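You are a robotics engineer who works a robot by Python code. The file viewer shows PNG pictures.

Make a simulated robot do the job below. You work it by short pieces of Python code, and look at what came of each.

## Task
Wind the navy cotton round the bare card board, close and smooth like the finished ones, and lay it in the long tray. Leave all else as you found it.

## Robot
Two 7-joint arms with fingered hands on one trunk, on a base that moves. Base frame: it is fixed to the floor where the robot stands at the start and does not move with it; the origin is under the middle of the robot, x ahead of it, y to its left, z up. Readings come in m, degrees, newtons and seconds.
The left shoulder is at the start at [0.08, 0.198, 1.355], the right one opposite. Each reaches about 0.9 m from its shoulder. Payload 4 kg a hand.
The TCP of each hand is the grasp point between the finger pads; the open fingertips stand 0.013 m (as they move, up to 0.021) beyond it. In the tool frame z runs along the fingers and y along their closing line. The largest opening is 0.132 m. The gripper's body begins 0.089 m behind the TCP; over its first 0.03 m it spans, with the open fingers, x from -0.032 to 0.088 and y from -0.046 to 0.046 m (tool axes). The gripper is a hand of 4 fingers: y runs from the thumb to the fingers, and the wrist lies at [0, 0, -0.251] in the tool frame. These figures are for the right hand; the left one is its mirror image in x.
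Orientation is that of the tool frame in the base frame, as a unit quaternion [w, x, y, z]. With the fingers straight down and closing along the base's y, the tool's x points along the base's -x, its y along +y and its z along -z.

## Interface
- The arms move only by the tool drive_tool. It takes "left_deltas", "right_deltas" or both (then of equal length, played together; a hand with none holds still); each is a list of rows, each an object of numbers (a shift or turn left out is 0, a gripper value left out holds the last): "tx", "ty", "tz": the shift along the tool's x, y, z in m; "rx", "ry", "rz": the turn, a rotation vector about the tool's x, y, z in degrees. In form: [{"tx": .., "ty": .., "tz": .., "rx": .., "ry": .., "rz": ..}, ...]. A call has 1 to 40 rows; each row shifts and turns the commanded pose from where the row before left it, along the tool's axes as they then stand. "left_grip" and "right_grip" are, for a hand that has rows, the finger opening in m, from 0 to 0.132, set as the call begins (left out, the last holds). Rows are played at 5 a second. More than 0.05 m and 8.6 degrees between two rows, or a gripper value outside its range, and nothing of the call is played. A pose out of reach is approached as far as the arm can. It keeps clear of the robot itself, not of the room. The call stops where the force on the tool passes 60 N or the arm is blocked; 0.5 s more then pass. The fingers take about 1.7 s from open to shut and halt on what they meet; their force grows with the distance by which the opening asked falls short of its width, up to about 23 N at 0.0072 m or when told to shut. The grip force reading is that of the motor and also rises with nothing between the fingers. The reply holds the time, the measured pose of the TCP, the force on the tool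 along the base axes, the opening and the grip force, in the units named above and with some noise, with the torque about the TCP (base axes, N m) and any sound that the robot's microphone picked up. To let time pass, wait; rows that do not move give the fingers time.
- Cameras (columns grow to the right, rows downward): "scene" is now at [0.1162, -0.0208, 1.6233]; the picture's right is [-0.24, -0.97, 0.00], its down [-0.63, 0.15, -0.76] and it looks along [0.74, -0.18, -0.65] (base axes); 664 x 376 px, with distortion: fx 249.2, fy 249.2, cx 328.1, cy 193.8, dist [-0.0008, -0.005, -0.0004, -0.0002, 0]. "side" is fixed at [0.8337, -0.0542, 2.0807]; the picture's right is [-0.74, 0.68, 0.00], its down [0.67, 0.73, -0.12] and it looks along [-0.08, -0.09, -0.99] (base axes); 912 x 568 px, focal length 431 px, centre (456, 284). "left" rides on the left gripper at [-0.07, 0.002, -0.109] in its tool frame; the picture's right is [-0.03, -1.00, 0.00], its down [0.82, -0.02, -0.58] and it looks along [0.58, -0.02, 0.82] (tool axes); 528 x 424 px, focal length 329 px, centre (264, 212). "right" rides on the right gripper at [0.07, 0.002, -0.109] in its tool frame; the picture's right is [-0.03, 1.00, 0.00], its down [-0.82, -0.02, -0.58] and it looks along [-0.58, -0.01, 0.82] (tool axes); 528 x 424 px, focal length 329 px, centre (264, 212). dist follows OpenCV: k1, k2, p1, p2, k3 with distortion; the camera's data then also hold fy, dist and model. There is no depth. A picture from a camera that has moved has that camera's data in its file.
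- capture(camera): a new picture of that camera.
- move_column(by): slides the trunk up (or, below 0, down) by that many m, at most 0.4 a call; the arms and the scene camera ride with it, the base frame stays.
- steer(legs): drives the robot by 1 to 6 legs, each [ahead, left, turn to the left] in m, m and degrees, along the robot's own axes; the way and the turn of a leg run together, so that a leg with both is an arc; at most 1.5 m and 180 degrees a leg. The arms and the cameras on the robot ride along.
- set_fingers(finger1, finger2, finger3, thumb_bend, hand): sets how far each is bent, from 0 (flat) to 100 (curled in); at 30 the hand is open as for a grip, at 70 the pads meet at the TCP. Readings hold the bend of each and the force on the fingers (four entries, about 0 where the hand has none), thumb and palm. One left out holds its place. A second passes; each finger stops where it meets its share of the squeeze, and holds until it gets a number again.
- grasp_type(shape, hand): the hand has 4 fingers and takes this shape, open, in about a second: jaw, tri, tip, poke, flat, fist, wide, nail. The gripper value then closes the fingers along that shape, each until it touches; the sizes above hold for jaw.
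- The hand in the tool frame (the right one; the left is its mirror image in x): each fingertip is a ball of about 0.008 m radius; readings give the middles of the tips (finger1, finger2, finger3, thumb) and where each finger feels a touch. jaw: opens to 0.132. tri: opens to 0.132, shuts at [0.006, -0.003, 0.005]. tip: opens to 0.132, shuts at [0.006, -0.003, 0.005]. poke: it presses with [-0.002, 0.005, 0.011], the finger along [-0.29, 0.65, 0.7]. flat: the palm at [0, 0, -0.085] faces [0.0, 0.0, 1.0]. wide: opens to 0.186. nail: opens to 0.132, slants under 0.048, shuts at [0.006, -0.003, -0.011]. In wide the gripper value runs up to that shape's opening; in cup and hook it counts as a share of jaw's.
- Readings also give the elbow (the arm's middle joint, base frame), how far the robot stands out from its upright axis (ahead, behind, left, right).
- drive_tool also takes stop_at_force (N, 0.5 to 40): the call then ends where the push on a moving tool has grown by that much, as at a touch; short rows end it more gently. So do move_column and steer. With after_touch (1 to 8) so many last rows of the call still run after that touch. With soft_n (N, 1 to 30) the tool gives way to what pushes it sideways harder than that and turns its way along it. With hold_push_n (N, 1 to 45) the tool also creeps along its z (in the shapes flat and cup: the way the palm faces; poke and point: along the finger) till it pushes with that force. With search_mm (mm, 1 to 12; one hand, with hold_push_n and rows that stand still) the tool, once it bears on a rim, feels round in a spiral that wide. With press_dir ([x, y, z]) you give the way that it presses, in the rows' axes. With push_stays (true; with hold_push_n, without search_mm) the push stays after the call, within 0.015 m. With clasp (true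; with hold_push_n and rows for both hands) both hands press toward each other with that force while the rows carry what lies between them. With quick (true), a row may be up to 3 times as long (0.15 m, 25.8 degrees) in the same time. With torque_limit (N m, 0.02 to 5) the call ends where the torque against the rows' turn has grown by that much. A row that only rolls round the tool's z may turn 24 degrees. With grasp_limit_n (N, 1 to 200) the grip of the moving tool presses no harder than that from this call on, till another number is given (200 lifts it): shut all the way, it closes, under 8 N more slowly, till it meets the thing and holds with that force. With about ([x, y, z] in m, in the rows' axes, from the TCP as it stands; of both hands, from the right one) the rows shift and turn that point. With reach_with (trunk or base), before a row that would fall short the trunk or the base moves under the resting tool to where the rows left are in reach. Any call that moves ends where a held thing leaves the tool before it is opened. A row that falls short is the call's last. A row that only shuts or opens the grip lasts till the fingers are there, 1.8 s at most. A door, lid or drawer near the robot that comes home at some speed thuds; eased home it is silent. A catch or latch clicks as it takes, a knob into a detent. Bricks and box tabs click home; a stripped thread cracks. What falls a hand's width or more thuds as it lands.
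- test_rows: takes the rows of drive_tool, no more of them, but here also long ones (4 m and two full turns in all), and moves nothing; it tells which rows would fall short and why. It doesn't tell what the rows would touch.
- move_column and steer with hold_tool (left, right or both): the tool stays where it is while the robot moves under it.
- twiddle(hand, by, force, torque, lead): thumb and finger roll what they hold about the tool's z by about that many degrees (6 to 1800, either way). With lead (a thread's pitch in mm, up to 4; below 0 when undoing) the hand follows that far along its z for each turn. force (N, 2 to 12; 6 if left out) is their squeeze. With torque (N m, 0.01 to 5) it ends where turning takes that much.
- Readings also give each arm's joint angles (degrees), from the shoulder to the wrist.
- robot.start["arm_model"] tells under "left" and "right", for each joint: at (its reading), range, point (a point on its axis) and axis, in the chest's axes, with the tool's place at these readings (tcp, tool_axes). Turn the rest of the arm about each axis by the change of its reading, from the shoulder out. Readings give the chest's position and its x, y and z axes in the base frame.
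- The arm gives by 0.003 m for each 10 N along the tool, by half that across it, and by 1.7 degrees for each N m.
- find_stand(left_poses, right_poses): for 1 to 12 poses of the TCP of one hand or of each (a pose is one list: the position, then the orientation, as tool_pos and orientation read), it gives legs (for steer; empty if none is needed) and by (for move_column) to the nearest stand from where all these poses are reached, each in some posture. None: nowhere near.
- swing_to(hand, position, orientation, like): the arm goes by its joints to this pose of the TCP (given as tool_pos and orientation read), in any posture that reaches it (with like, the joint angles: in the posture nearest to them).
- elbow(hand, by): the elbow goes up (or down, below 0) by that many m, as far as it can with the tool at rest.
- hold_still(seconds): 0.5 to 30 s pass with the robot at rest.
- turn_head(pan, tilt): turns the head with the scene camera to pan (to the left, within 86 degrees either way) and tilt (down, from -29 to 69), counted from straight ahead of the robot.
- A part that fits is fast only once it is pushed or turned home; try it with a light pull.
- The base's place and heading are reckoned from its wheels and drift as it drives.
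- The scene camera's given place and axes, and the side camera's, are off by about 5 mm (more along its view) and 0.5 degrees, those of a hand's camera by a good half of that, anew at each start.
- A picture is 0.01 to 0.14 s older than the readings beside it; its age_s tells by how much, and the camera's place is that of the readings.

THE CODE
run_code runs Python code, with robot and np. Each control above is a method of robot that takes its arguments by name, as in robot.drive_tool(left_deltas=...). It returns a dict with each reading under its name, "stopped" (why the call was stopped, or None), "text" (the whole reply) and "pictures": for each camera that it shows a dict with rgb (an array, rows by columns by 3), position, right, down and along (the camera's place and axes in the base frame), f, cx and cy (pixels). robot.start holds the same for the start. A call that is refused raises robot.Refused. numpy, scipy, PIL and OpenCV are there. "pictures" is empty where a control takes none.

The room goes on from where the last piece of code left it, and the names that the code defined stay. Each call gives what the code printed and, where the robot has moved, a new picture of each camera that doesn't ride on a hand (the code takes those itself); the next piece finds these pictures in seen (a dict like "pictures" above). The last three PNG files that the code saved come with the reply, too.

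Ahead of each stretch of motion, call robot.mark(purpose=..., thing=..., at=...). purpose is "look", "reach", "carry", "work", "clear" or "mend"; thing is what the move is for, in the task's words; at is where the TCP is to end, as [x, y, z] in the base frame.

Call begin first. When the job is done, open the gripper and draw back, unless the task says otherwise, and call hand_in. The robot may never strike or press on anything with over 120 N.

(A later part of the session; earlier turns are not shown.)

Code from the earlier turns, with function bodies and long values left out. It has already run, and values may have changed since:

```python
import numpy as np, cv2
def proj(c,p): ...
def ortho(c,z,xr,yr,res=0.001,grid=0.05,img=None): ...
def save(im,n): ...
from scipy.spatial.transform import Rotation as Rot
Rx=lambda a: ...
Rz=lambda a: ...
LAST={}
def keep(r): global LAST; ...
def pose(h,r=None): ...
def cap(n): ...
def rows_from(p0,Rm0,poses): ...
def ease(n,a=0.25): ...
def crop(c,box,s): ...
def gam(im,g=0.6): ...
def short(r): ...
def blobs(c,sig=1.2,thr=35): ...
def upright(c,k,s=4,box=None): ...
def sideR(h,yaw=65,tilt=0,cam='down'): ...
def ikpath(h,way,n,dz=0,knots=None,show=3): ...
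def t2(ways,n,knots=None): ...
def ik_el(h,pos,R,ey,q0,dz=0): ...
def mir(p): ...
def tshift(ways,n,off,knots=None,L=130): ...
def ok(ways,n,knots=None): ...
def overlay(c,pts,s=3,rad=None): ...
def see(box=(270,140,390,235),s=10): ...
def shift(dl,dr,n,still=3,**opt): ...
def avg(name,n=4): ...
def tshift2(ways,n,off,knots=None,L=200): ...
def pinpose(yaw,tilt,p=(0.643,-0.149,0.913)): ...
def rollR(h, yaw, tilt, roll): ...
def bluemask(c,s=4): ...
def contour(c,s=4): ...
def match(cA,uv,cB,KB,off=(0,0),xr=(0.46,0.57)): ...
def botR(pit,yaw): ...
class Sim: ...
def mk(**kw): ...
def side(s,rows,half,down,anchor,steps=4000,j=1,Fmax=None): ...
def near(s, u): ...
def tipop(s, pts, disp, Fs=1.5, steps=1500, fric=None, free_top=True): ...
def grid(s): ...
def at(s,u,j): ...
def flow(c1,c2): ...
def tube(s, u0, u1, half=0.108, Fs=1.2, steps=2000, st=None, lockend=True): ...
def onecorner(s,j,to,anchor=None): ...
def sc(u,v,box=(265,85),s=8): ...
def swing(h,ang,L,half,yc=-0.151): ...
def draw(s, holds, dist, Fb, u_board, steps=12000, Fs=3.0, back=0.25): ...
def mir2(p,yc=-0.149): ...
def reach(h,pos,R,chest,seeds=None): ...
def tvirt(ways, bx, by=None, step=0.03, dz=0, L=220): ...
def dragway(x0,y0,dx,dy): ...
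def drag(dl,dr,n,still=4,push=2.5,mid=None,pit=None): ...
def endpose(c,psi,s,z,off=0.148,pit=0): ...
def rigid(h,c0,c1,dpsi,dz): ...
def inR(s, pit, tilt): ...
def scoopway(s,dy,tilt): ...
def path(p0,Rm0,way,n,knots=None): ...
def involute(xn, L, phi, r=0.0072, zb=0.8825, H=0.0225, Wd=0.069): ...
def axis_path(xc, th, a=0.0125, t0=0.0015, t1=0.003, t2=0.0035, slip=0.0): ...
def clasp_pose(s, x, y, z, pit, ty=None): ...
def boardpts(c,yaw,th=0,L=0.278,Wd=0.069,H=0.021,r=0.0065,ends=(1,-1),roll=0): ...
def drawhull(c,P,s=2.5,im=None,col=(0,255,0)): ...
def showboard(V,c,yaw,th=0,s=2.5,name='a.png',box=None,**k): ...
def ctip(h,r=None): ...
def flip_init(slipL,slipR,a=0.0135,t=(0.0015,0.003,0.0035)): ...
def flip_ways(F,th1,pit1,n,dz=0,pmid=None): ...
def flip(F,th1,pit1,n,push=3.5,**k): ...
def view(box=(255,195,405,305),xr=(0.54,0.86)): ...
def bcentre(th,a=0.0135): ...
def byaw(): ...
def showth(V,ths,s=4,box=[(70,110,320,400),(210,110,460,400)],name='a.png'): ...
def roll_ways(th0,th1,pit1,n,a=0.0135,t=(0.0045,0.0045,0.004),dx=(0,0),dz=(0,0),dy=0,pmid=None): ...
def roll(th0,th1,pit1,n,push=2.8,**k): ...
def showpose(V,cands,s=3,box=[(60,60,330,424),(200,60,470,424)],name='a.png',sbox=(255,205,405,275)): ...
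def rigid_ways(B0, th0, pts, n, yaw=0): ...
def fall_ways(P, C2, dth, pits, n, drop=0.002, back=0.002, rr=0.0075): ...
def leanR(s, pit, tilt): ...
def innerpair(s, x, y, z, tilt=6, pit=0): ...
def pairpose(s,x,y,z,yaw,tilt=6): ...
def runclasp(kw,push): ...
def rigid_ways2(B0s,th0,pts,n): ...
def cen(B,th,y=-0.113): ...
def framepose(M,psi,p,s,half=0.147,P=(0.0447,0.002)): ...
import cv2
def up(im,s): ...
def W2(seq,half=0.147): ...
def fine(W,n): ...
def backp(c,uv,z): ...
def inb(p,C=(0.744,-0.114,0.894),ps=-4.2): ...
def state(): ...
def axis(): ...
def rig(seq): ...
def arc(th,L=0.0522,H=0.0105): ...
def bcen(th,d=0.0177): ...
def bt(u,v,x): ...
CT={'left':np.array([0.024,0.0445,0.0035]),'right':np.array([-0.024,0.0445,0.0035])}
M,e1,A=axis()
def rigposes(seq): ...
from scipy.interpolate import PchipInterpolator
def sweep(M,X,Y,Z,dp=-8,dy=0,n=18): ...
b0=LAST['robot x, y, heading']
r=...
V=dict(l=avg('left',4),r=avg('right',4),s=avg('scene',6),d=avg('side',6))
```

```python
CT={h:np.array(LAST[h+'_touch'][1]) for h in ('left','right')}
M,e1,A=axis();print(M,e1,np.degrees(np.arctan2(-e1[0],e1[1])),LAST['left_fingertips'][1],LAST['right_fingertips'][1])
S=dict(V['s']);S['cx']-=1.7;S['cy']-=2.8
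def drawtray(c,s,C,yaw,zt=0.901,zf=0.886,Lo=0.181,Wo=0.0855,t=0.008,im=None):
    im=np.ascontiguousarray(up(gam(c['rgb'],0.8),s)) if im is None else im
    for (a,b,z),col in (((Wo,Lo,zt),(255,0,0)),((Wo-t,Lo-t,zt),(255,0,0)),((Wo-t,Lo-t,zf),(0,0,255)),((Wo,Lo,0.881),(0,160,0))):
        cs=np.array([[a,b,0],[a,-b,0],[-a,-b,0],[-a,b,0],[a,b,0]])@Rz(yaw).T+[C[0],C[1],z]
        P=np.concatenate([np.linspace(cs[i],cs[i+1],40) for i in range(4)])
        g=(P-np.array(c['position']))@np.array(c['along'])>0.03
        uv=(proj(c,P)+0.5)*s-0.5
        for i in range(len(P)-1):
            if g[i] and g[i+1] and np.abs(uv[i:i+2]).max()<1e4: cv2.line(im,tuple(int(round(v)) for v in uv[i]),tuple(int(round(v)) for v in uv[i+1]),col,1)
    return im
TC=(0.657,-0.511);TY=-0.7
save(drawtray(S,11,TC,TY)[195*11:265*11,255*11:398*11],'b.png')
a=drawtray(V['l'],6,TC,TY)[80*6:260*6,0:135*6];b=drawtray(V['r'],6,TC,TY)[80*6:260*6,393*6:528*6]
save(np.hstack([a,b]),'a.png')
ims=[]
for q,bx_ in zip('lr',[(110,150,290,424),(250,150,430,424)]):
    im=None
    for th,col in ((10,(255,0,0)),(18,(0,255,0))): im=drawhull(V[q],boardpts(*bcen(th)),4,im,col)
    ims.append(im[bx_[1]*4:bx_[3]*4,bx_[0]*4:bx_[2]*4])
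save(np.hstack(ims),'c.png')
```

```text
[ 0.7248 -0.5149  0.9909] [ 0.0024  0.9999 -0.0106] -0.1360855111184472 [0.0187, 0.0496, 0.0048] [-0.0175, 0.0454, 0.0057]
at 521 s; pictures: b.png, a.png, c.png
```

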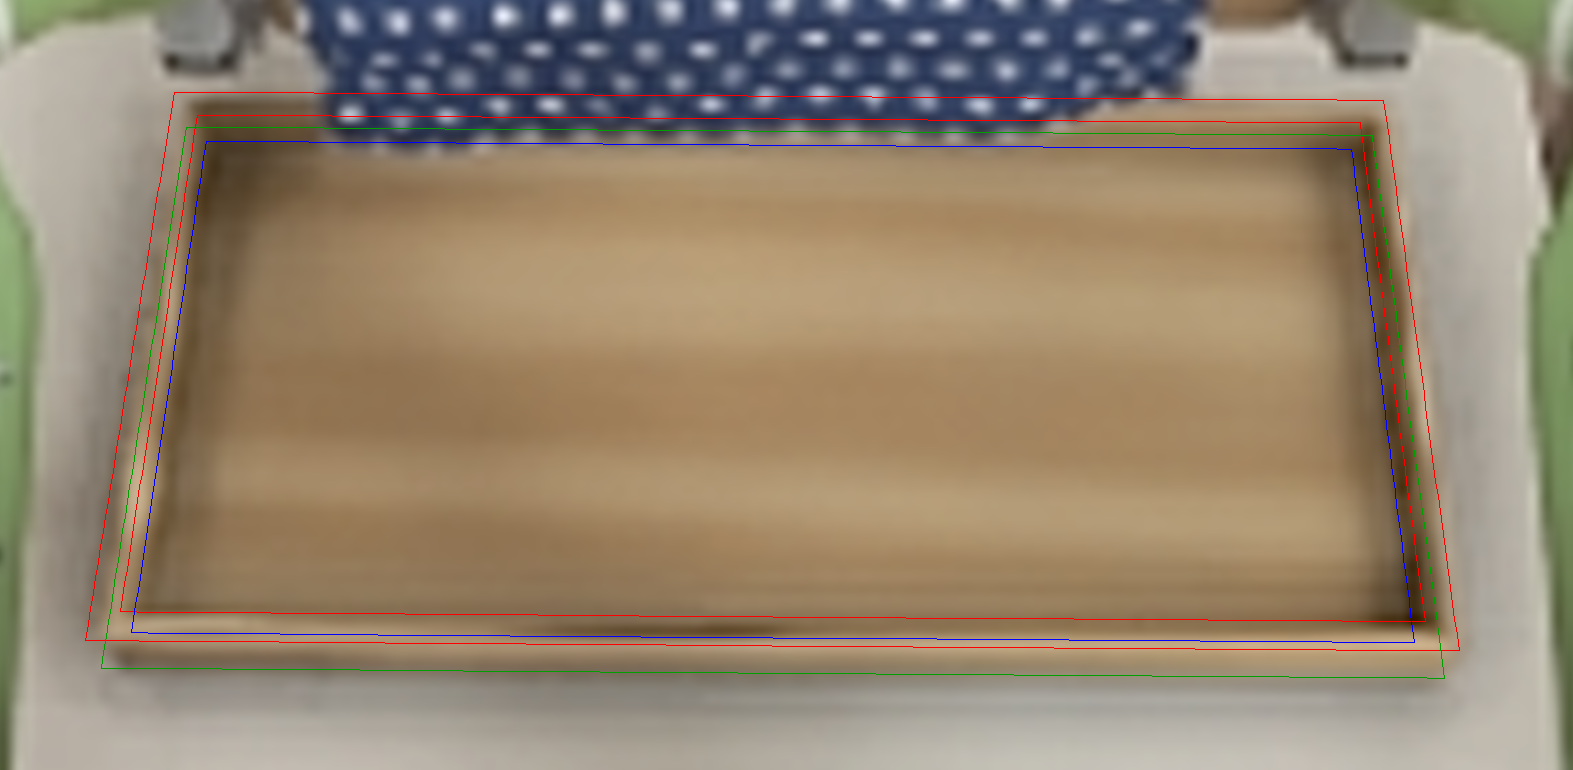

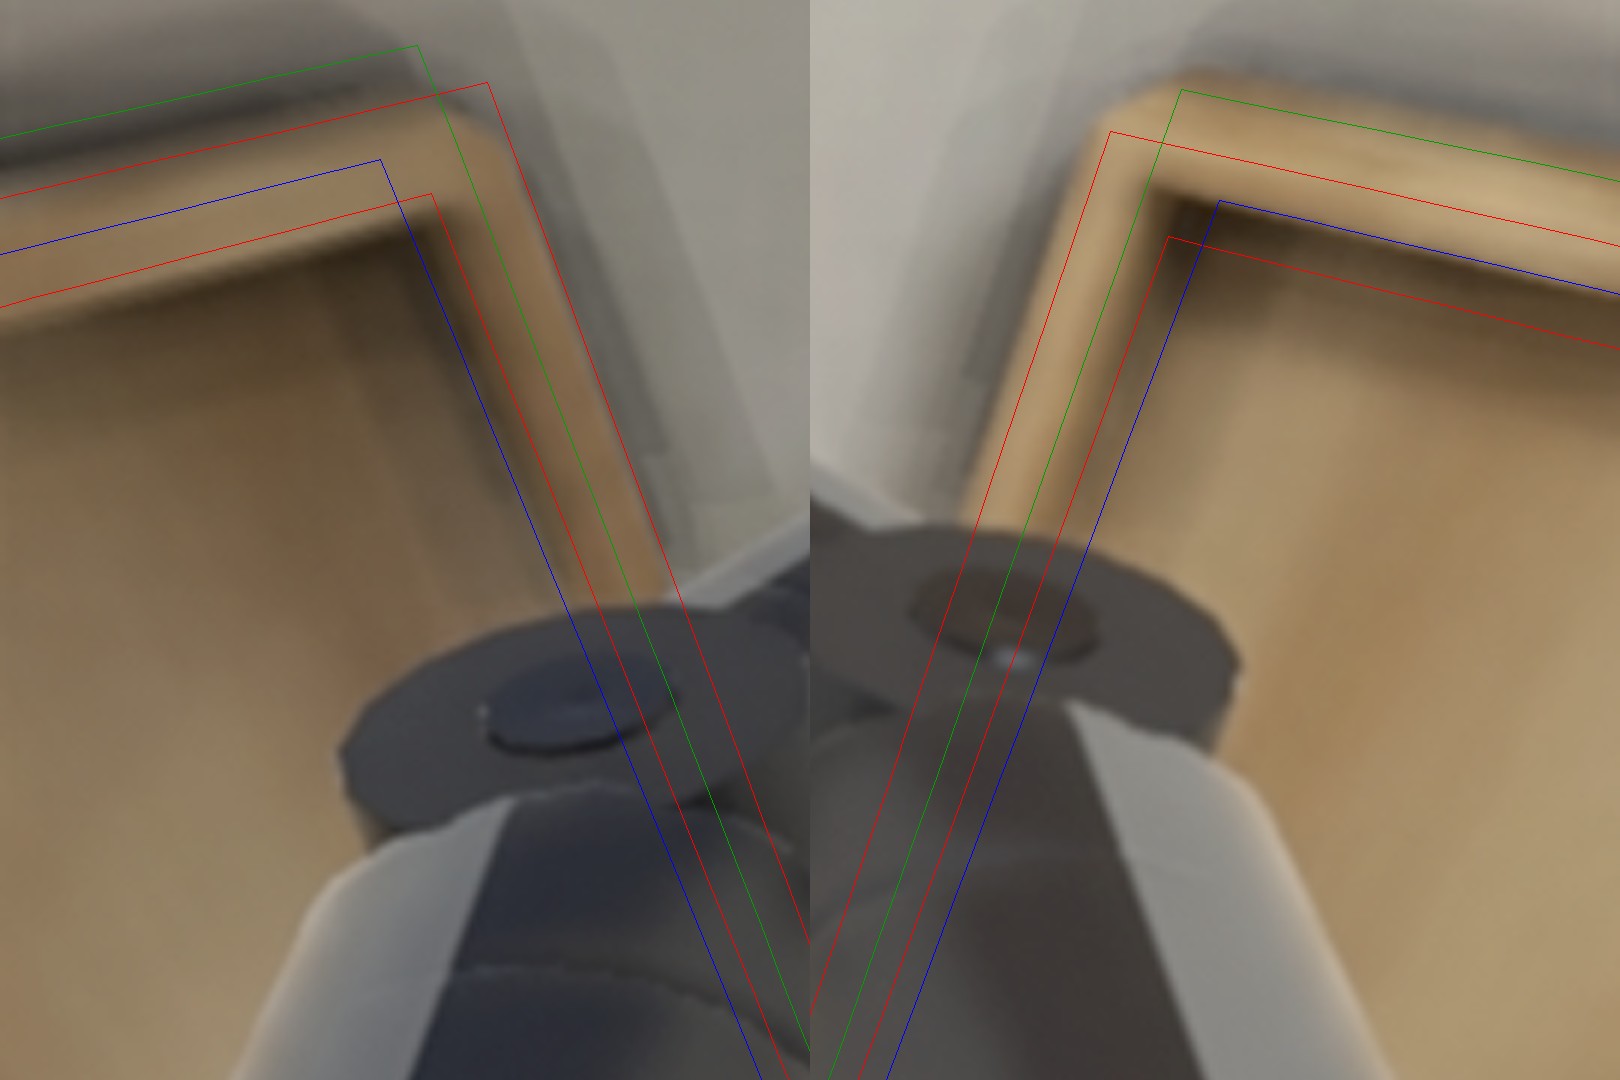

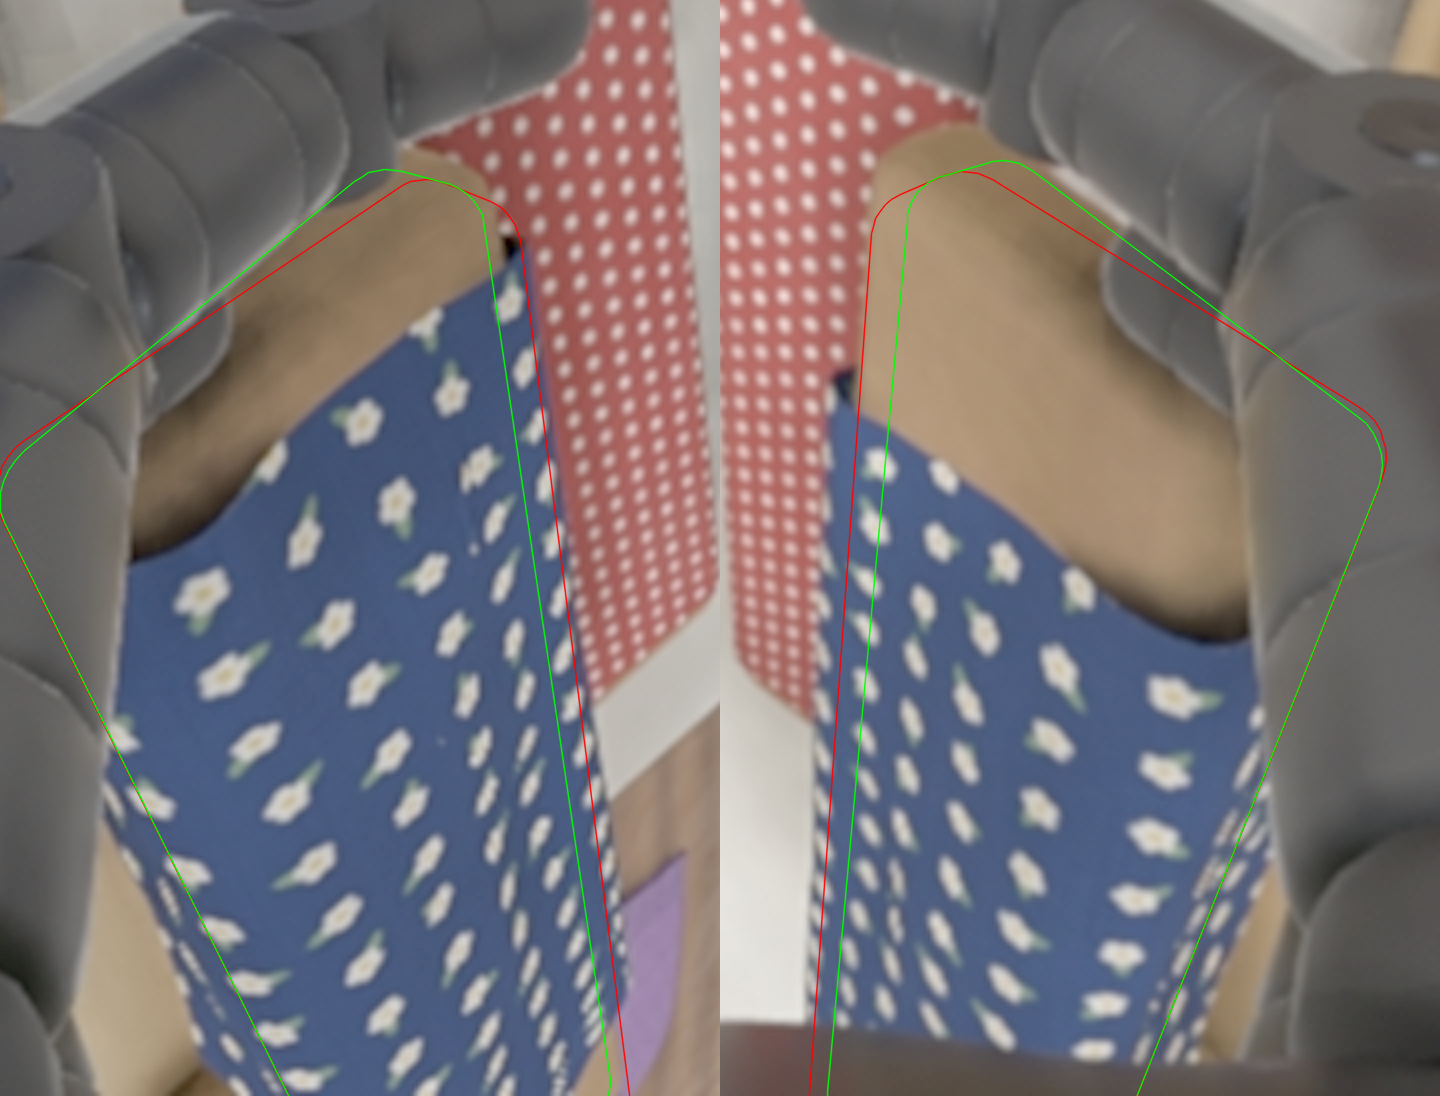

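```python
V=dict(l=avg('left',12),r=avg('right',12))
TC=(0.657,-0.5135);TY=-0.25
a=drawtray(V['l'],14,TC,TY)[375*14:424*14,118*14:175*14];a0=up(gam(V['l']['rgb'],0.8),14)[375*14:424*14,118*14:175*14]
b=drawtray(V['r'],14,TC,TY)[375*14:424*14,360*14:417*14];b0_=up(gam(V['r']['rgb'],0.8),14)[375*14:424*14,360*14:417*14]
save(np.vstack([np.hstack([a,b]),np.hstack([a0,b0_])]),'a.png')
# brightness across the far wall (x) from both hand cameras and across the right end wall from the side camera
from scipy.ndimage import map_coordinates
def prof(c,P):
    g=c['rgb'].astype(float).mean(2);uv=proj(c,P.reshape(-1,3));return map_coordinates(g,[uv[:,1],uv[:,0]],order=1).reshape(P.shape[:2]).mean(1)
xs=np.arange(0.715,0.752,0.001)
for q,ys in (('l',np.linspace(-0.36,-0.385,12)),('r',np.linspace(-0.645,-0.67,12))):
    P=np.array([[[x,y,0.901] for y in ys] for x in xs]);print(q,np.round(V[q]['position'],3));print(list(zip(np.round(xs*1000).astype(int).tolist(),prof(V[q],P).round().astype(int).tolist())))
D=avg('side',12);ys=np.arange(-0.665,-0.702,-0.001)
P=np.array([[[x,y-0.004*(0.65-x),0.901] for x in np.linspace(0.61,0.69,40)] for y in ys]);print(list(zip(np.round(ys*1000).astype(int).tolist(),prof(D,P).round().astype(int).tolist())))
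```

```text
l [ 0.696 -0.282  1.104]
[(715, 70), (716, 69), (717, 70), (718, 70), (719, 70), (720, 70), (721, 70), (722, 71), (723, 71), (724, 69), (725, 67), (726, 67), (727, 67), (728, 68), (729, 67), (730, 67), (731, 63), (732, 61), (733, 62), (734, 58), (735, 60), (736, 64), (737, 70), (738, 76), (739, 80), (740, 83), (741, 83), (742, 84), (743, 87), (744, 82), (745, 81), (746, 87), (747, 87), (748, 91), (749, 99), (750, 105), (751, 107), (752, 109)]
r [ 0.687 -0.747  1.106]
[(715, 103), (716, 100), (717, 99), (718, 99), (719, 99), (720, 97), (721, 94), (722, 90), (723, 86), (724, 84), (725, 82), (726, 80), (727, 77), (728, 74), (729, 71), (730, 67), (731, 65), (732, 64), (733, 64), (734, 68), (735, 75), (736, 82), (737, 89), (738, 95), (739, 98), (740, 97), (741, 94), (742, 85), (743, 69), (744, 69), (745, 74), (746, 76), (747, 84), (748, 89), (749, 95), (750, 102), (751, 108), (752, 112)]
[(-665, 94), (-666, 90), (-667, 87), (-668, 83), (-669, 79), (-670, 75), (-671, 72), (-672, 69), (-673, 66), (-674, 64), (-675, 61), (-676, 57), (-677, 53), (-678, 50), (-679, 49), (-680, 51), (-681, 54), (-682, 59), (-683, 63), (-684, 68), (-685, 72), (-686, 76), (-687, 79), (-688, 83), (-689, 89), (-690, 98), (-691, 110), (-692, 123), (-693, 135), (-694, 143), (-695, 148), (-696, 150), (-697, 151), (-698, 152), (-699, 154), (-700, 155), (-701, 155)]
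at 521 s; pictures: a.png
```

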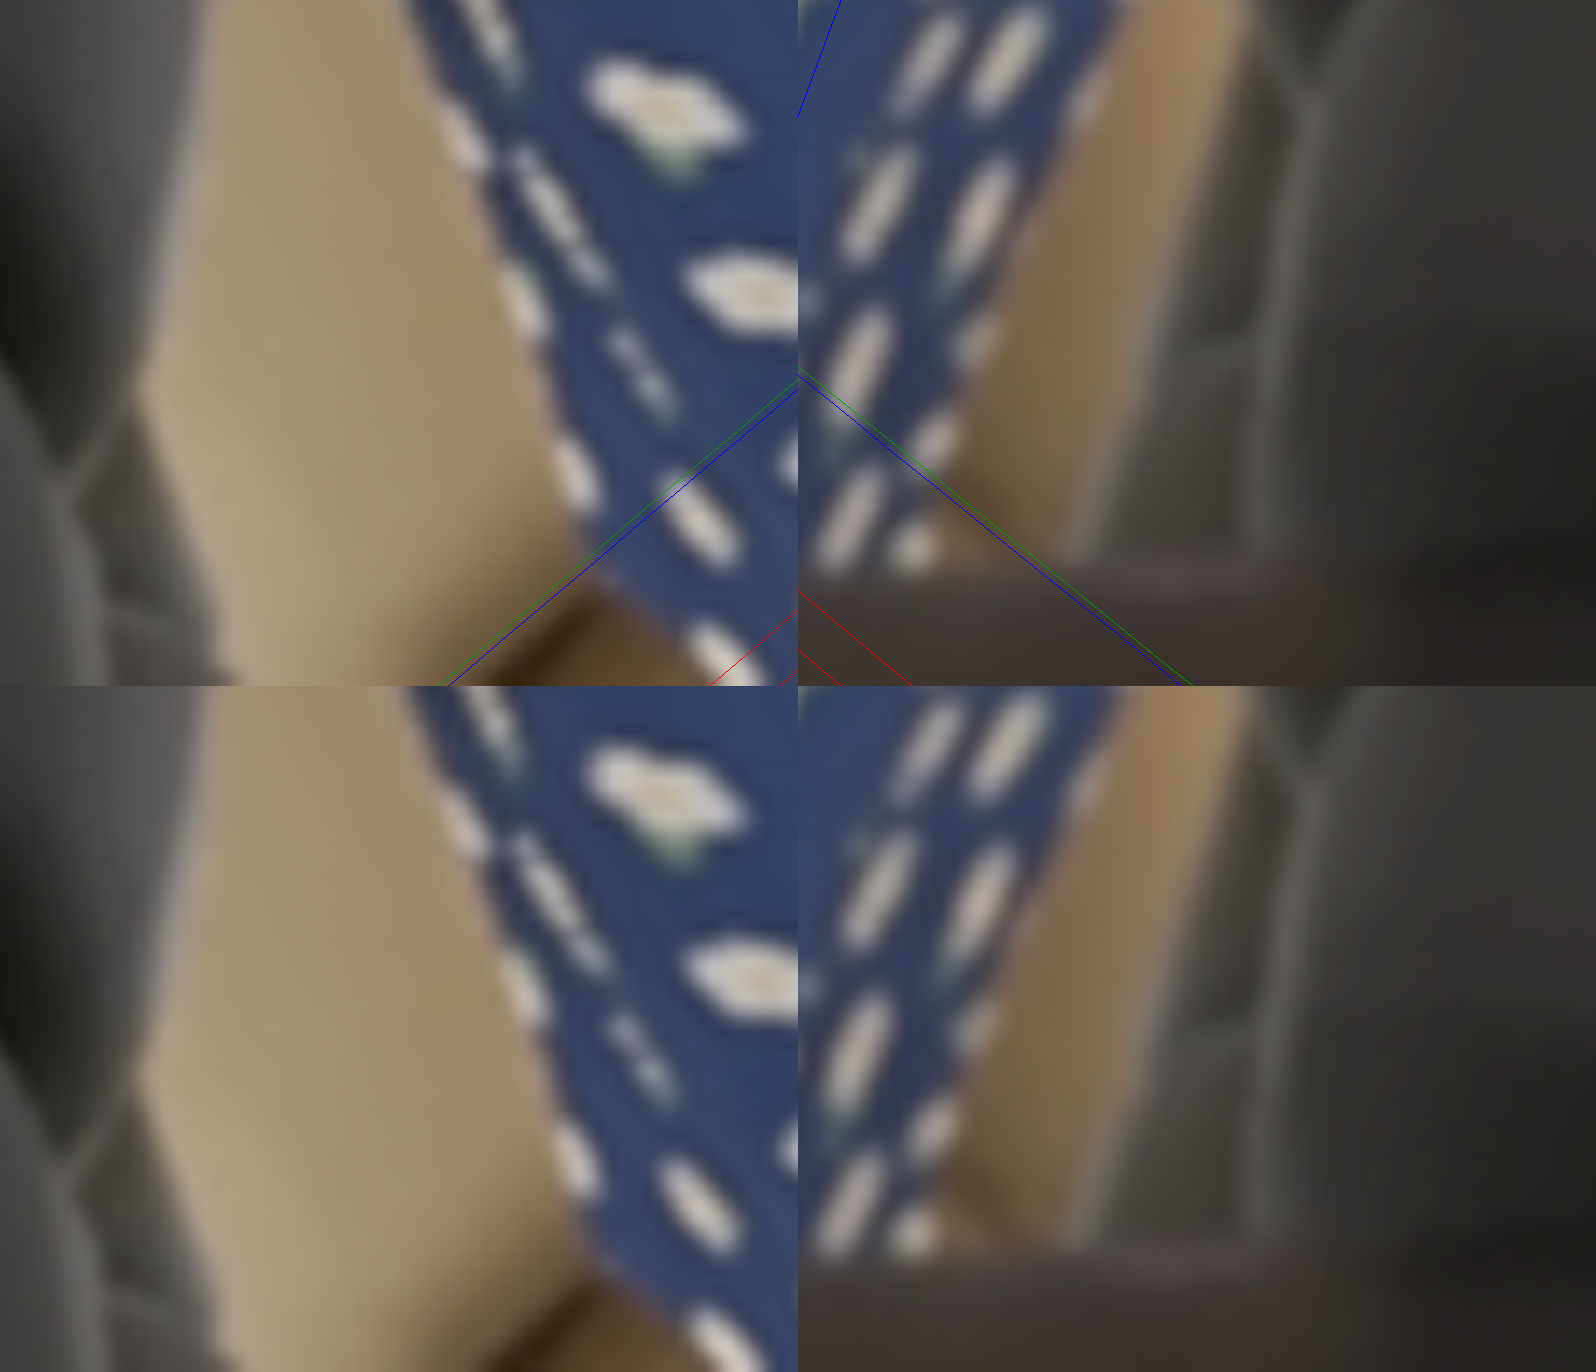

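```python
M,e1,A=axis();X,Y,Z=0.637,-0.5135,0.9015
way=np.array([M,[X+0.068,Y,Z+0.052],[X+0.044,Y,Z+0.034],[X+0.022,Y,Z+0.019],[X+0.005,Y,Z+0.008]])
d=np.r_[0,np.cumsum(np.linalg.norm(np.diff(way,axis=0),axis=1))];d/=d[-1];F=PchipInterpolator(d,way)
kw={};n=16
for h in CT:
    p0,R0=pose(h);ps=[]
    for u in ease(n,0.3):
        u=min(u,1);g=min(1,u/0.5)
        Q=Rx(np.degrees(-e1[2])*g)@Rz(-0.1*g)@Rot.from_rotvec(e1*np.radians(-9.5*min(1,u/0.8))).as_matrix()
        ps.append((F(u)+Q@(p0-M),Q@R0))
    kw[h+'_deltas']=rows_from(p0,R0,ps)
r=runclasp(kw,6)
if r:
    print(r['left_bend'],r['right_bend'],r['left_joint angles'],r['right_joint angles'],[l for l in r['text'].split('\n') if 'reach' in l])
    CT={h:np.array(LAST[h+'_touch'][1]) for h in ('left','right')};print(axis())
    V=dict(l=avg('left',4),r=avg('right',4),s=avg('scene',6),d=avg('side',4));V43=V
    ims=[]
    for q,bx_ in zip('lr',[(20,100,290,424),(238,100,508,424)]):
        im=None
        for th,col in ((3,(255,0,0)),): im=drawhull(V[q],boardpts(*bcen(th,0.0195)),3,im,col)
        ims.append(im[bx_[1]*3:bx_[3]*3,bx_[0]*3:bx_[2]*3])
    save(np.hstack(ims),'a.png')
    save(gam(crop(V['s'],(255,195,398,268),11)),'b.png')
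    save(gam(ortho(V['d'],0.905,(0.54,0.80),(-0.75,-0.28),res=0.0003,grid=0.02)),'c.png')
```

```text
t 524.5 stop None []
   left [0.6758, -0.3525, 0.9506] F [-0.2, 6.4, 0.1] w 0.0393 ff [0.0, 6.7, 0.0, 0.0, 0.1, 0.0]
   right [0.6694, -0.6764, 0.9487] F [0.6, -6.8, -0.2] w 0.0395 ff [0.0, 6.6, 0.0, 0.1, 0.0, 0.1]
[ 0.6455 -0.3657  0.9047] [ 0.6462 -0.6605  0.9086] [None, [0.0241, 0.0541, 0.001], None, None] [None, [-0.0253, 0.0479, -0.0007], None, None]
[68.0, 43.0, 49.0, 49.0] [68.0, 47.0, 49.0, 49.0] [-9.0, -35.6, 22.5, 121.9, 154.4, 66.5, -13.7] [-10.7, -39.6, 27.4, 118.9, 152.6, 64.0, -7.2] []
(array([ 0.6408, -0.5122,  0.908 ]), array([ 0.0099,  0.9998, -0.0162]), {'left': array([ 0.6422, -0.3716,  0.9057]), 'right': array([ 0.6394, -0.6528,  0.9103])})
at 524 s; pictures: scene, side, a.png, b.png, c.png
```

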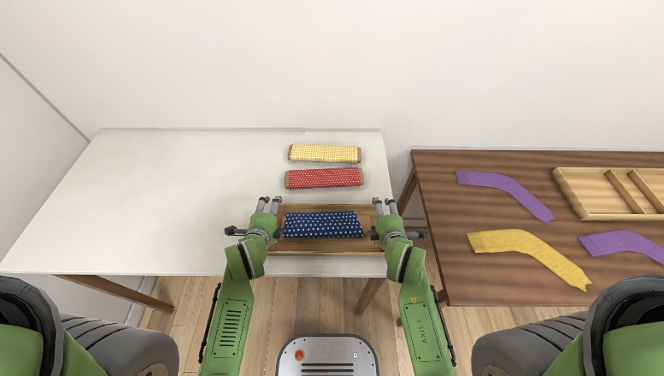

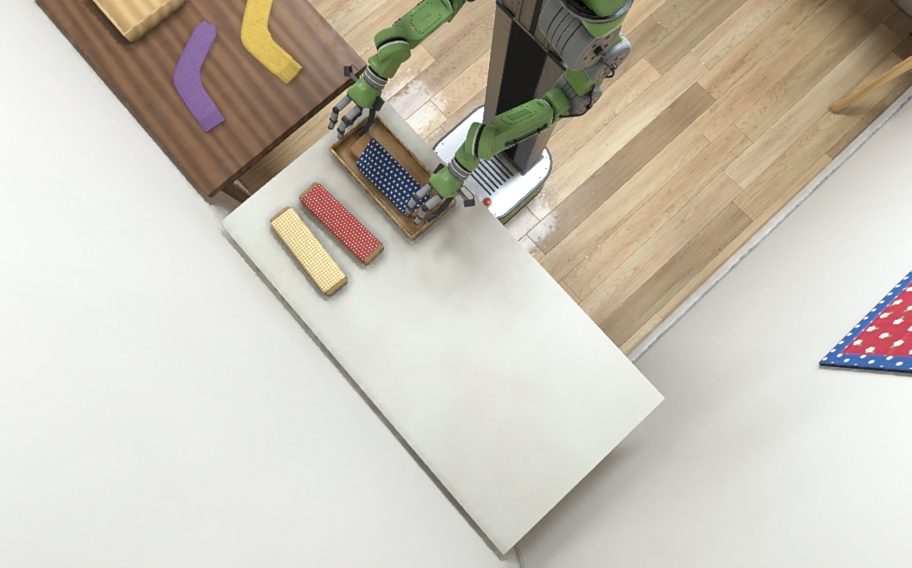

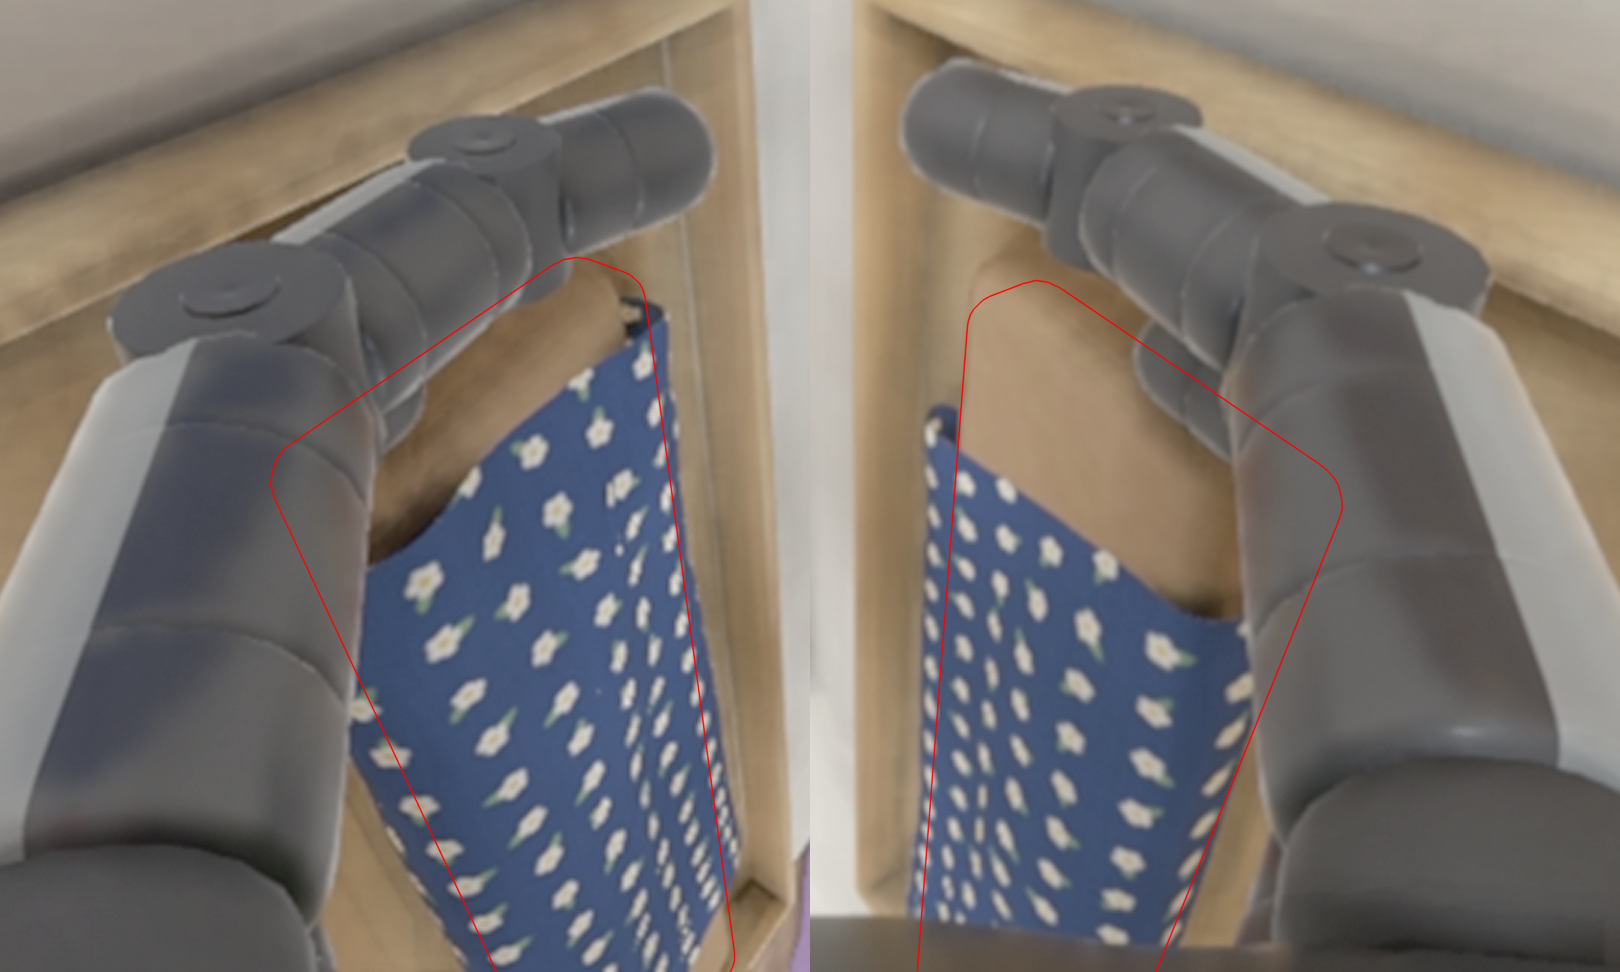

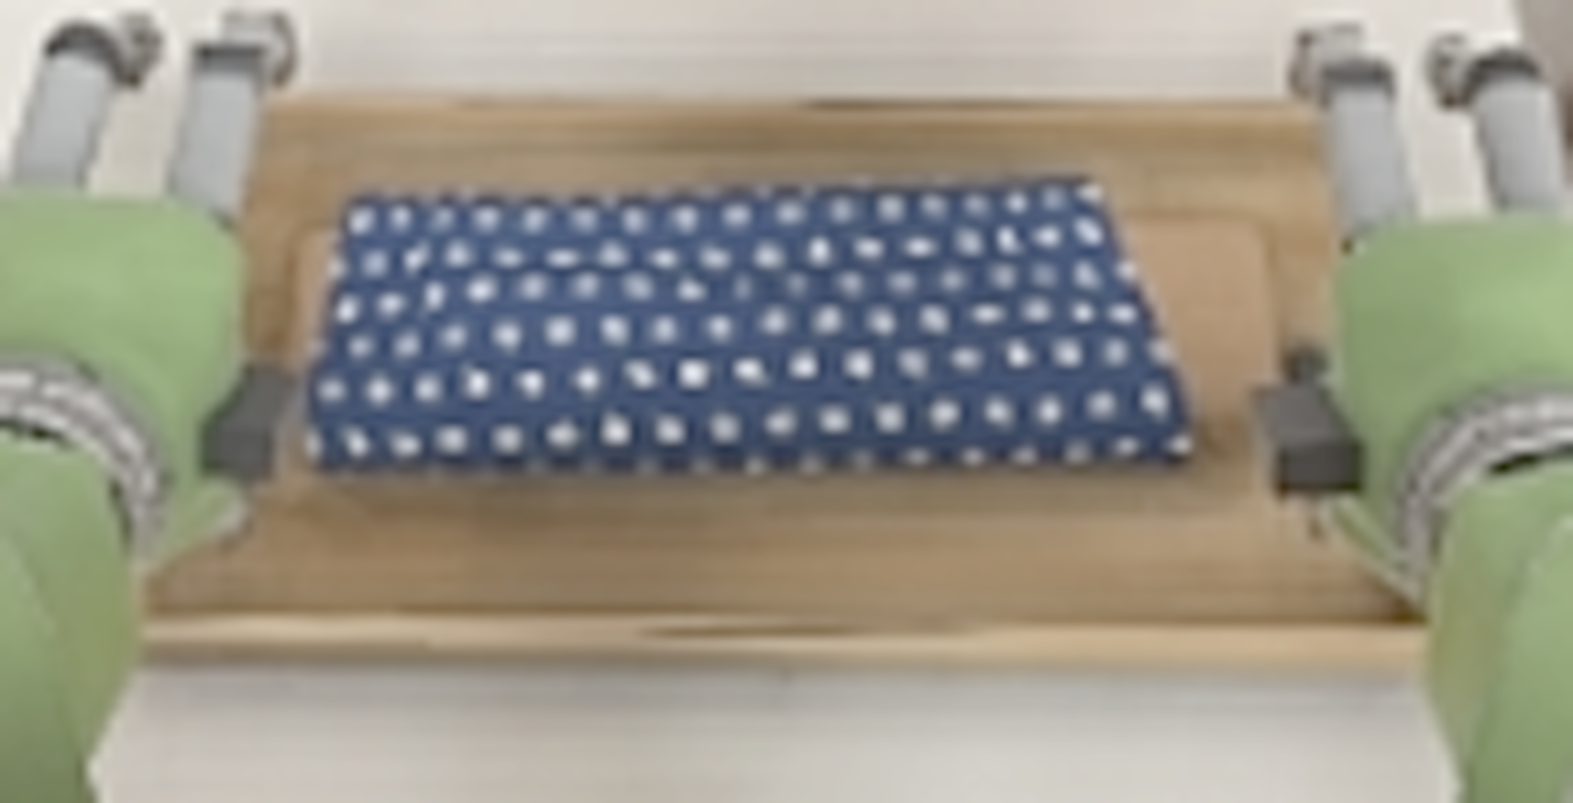

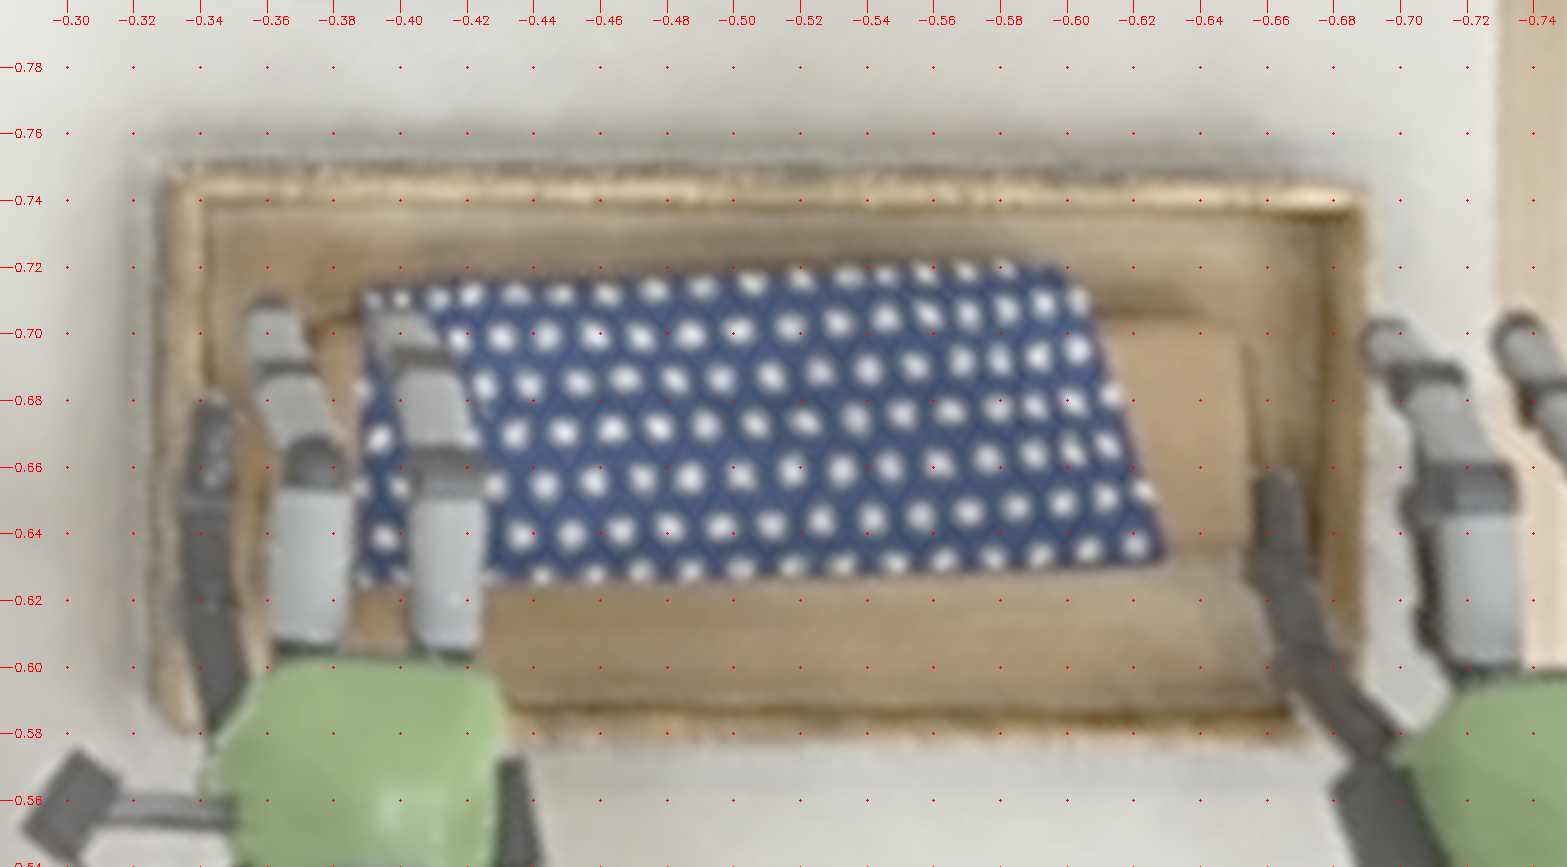

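```python
M,e1,A=axis();kw={};n=7
D_={'left':np.array([0.005,0,-0.0035]),'right':np.array([0.011,0,-0.0075])}
dyaw=np.degrees((D_['right'][0]-D_['left'][0])/0.281);droll=np.degrees((D_['left'][2]-D_['right'][2])/0.281);dM=(D_['left']+D_['right'])/2
for h in CT:
    p0,R0=pose(h);ps=[]
    for u in ease(n,0.3):
        u=min(u,1);g=min(1,u/0.8)
        Q=Rx(droll*u)@Rz(dyaw*g)@Rot.from_rotvec(e1*np.radians(-3*g)).as_matrix()
        ps.append((M+dM*np.array([g,0,u**1.5])+Q@(p0-M),Q@R0))
    kw[h+'_deltas']=rows_from(p0,R0,ps)
r=runclasp(kw,5)
if r:
    print(r['left_bend'],r['right_bend'],r['left_joint angles'],r['right_joint angles'],[l for l in r['text'].split('\n') if 'reach' in l])
    CT={h:np.array(LAST[h+'_touch'][1]) for h in ('left','right')};print(axis())
    V=dict(l=avg('left',3),r=avg('right',3),s=avg('scene',4),d=avg('side',4));V44=V
    save(np.hstack([gam(crop(V['l'],(20,100,290,424),3),0.8),gam(crop(V['r'],(238,100,508,424),3),0.8)]),'a.png')
    save(gam(crop(V['s'],(255,195,398,268),11)),'b.png')
    save(gam(ortho(V['d'],0.905,(0.54,0.80),(-0.75,-0.28),res=0.0003,grid=0.02)),'c.png')
```

```text
t 526.3 stop None []
   left [0.6763, -0.3531, 0.9501] F [0.0, 5.0, -0.6] w 0.0393 ff [0.1, 4.8, 0.0, 0.0, 0.0, 0.0]
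   right [0.6798, -0.6759, 0.9411] F [-0.5, -2.7, 1.3] w 0.0395 ff [0.0, 4.9, 0.1, 0.0, 0.1, 0.0]
[ 0.6487 -0.3662  0.9026] [ 0.6583 -0.6597  0.9002] [None, [0.0251, 0.054, 0.0006], None, None] [None, [-0.0249, 0.0475, -0.0003], None, None]
[68.0, 43.0, 49.0, 49.0] [68.0, 47.0, 49.0, 49.0] [-11.1, -35.9, 20.6, 121.8, 151.4, 61.0, -7.7] [-8.6, -38.6, 25.0, 117.3, 157.9, 56.4, -7.4] []
(array([ 0.6485, -0.5128,  0.9026]), array([-0.0242,  0.9997,  0.0063]), {'left': array([ 0.6451, -0.3732,  0.9035]), 'right': array([ 0.6519, -0.6525,  0.9017])})
at 526 s; pictures: scene, side, a.png, b.png, c.png
```

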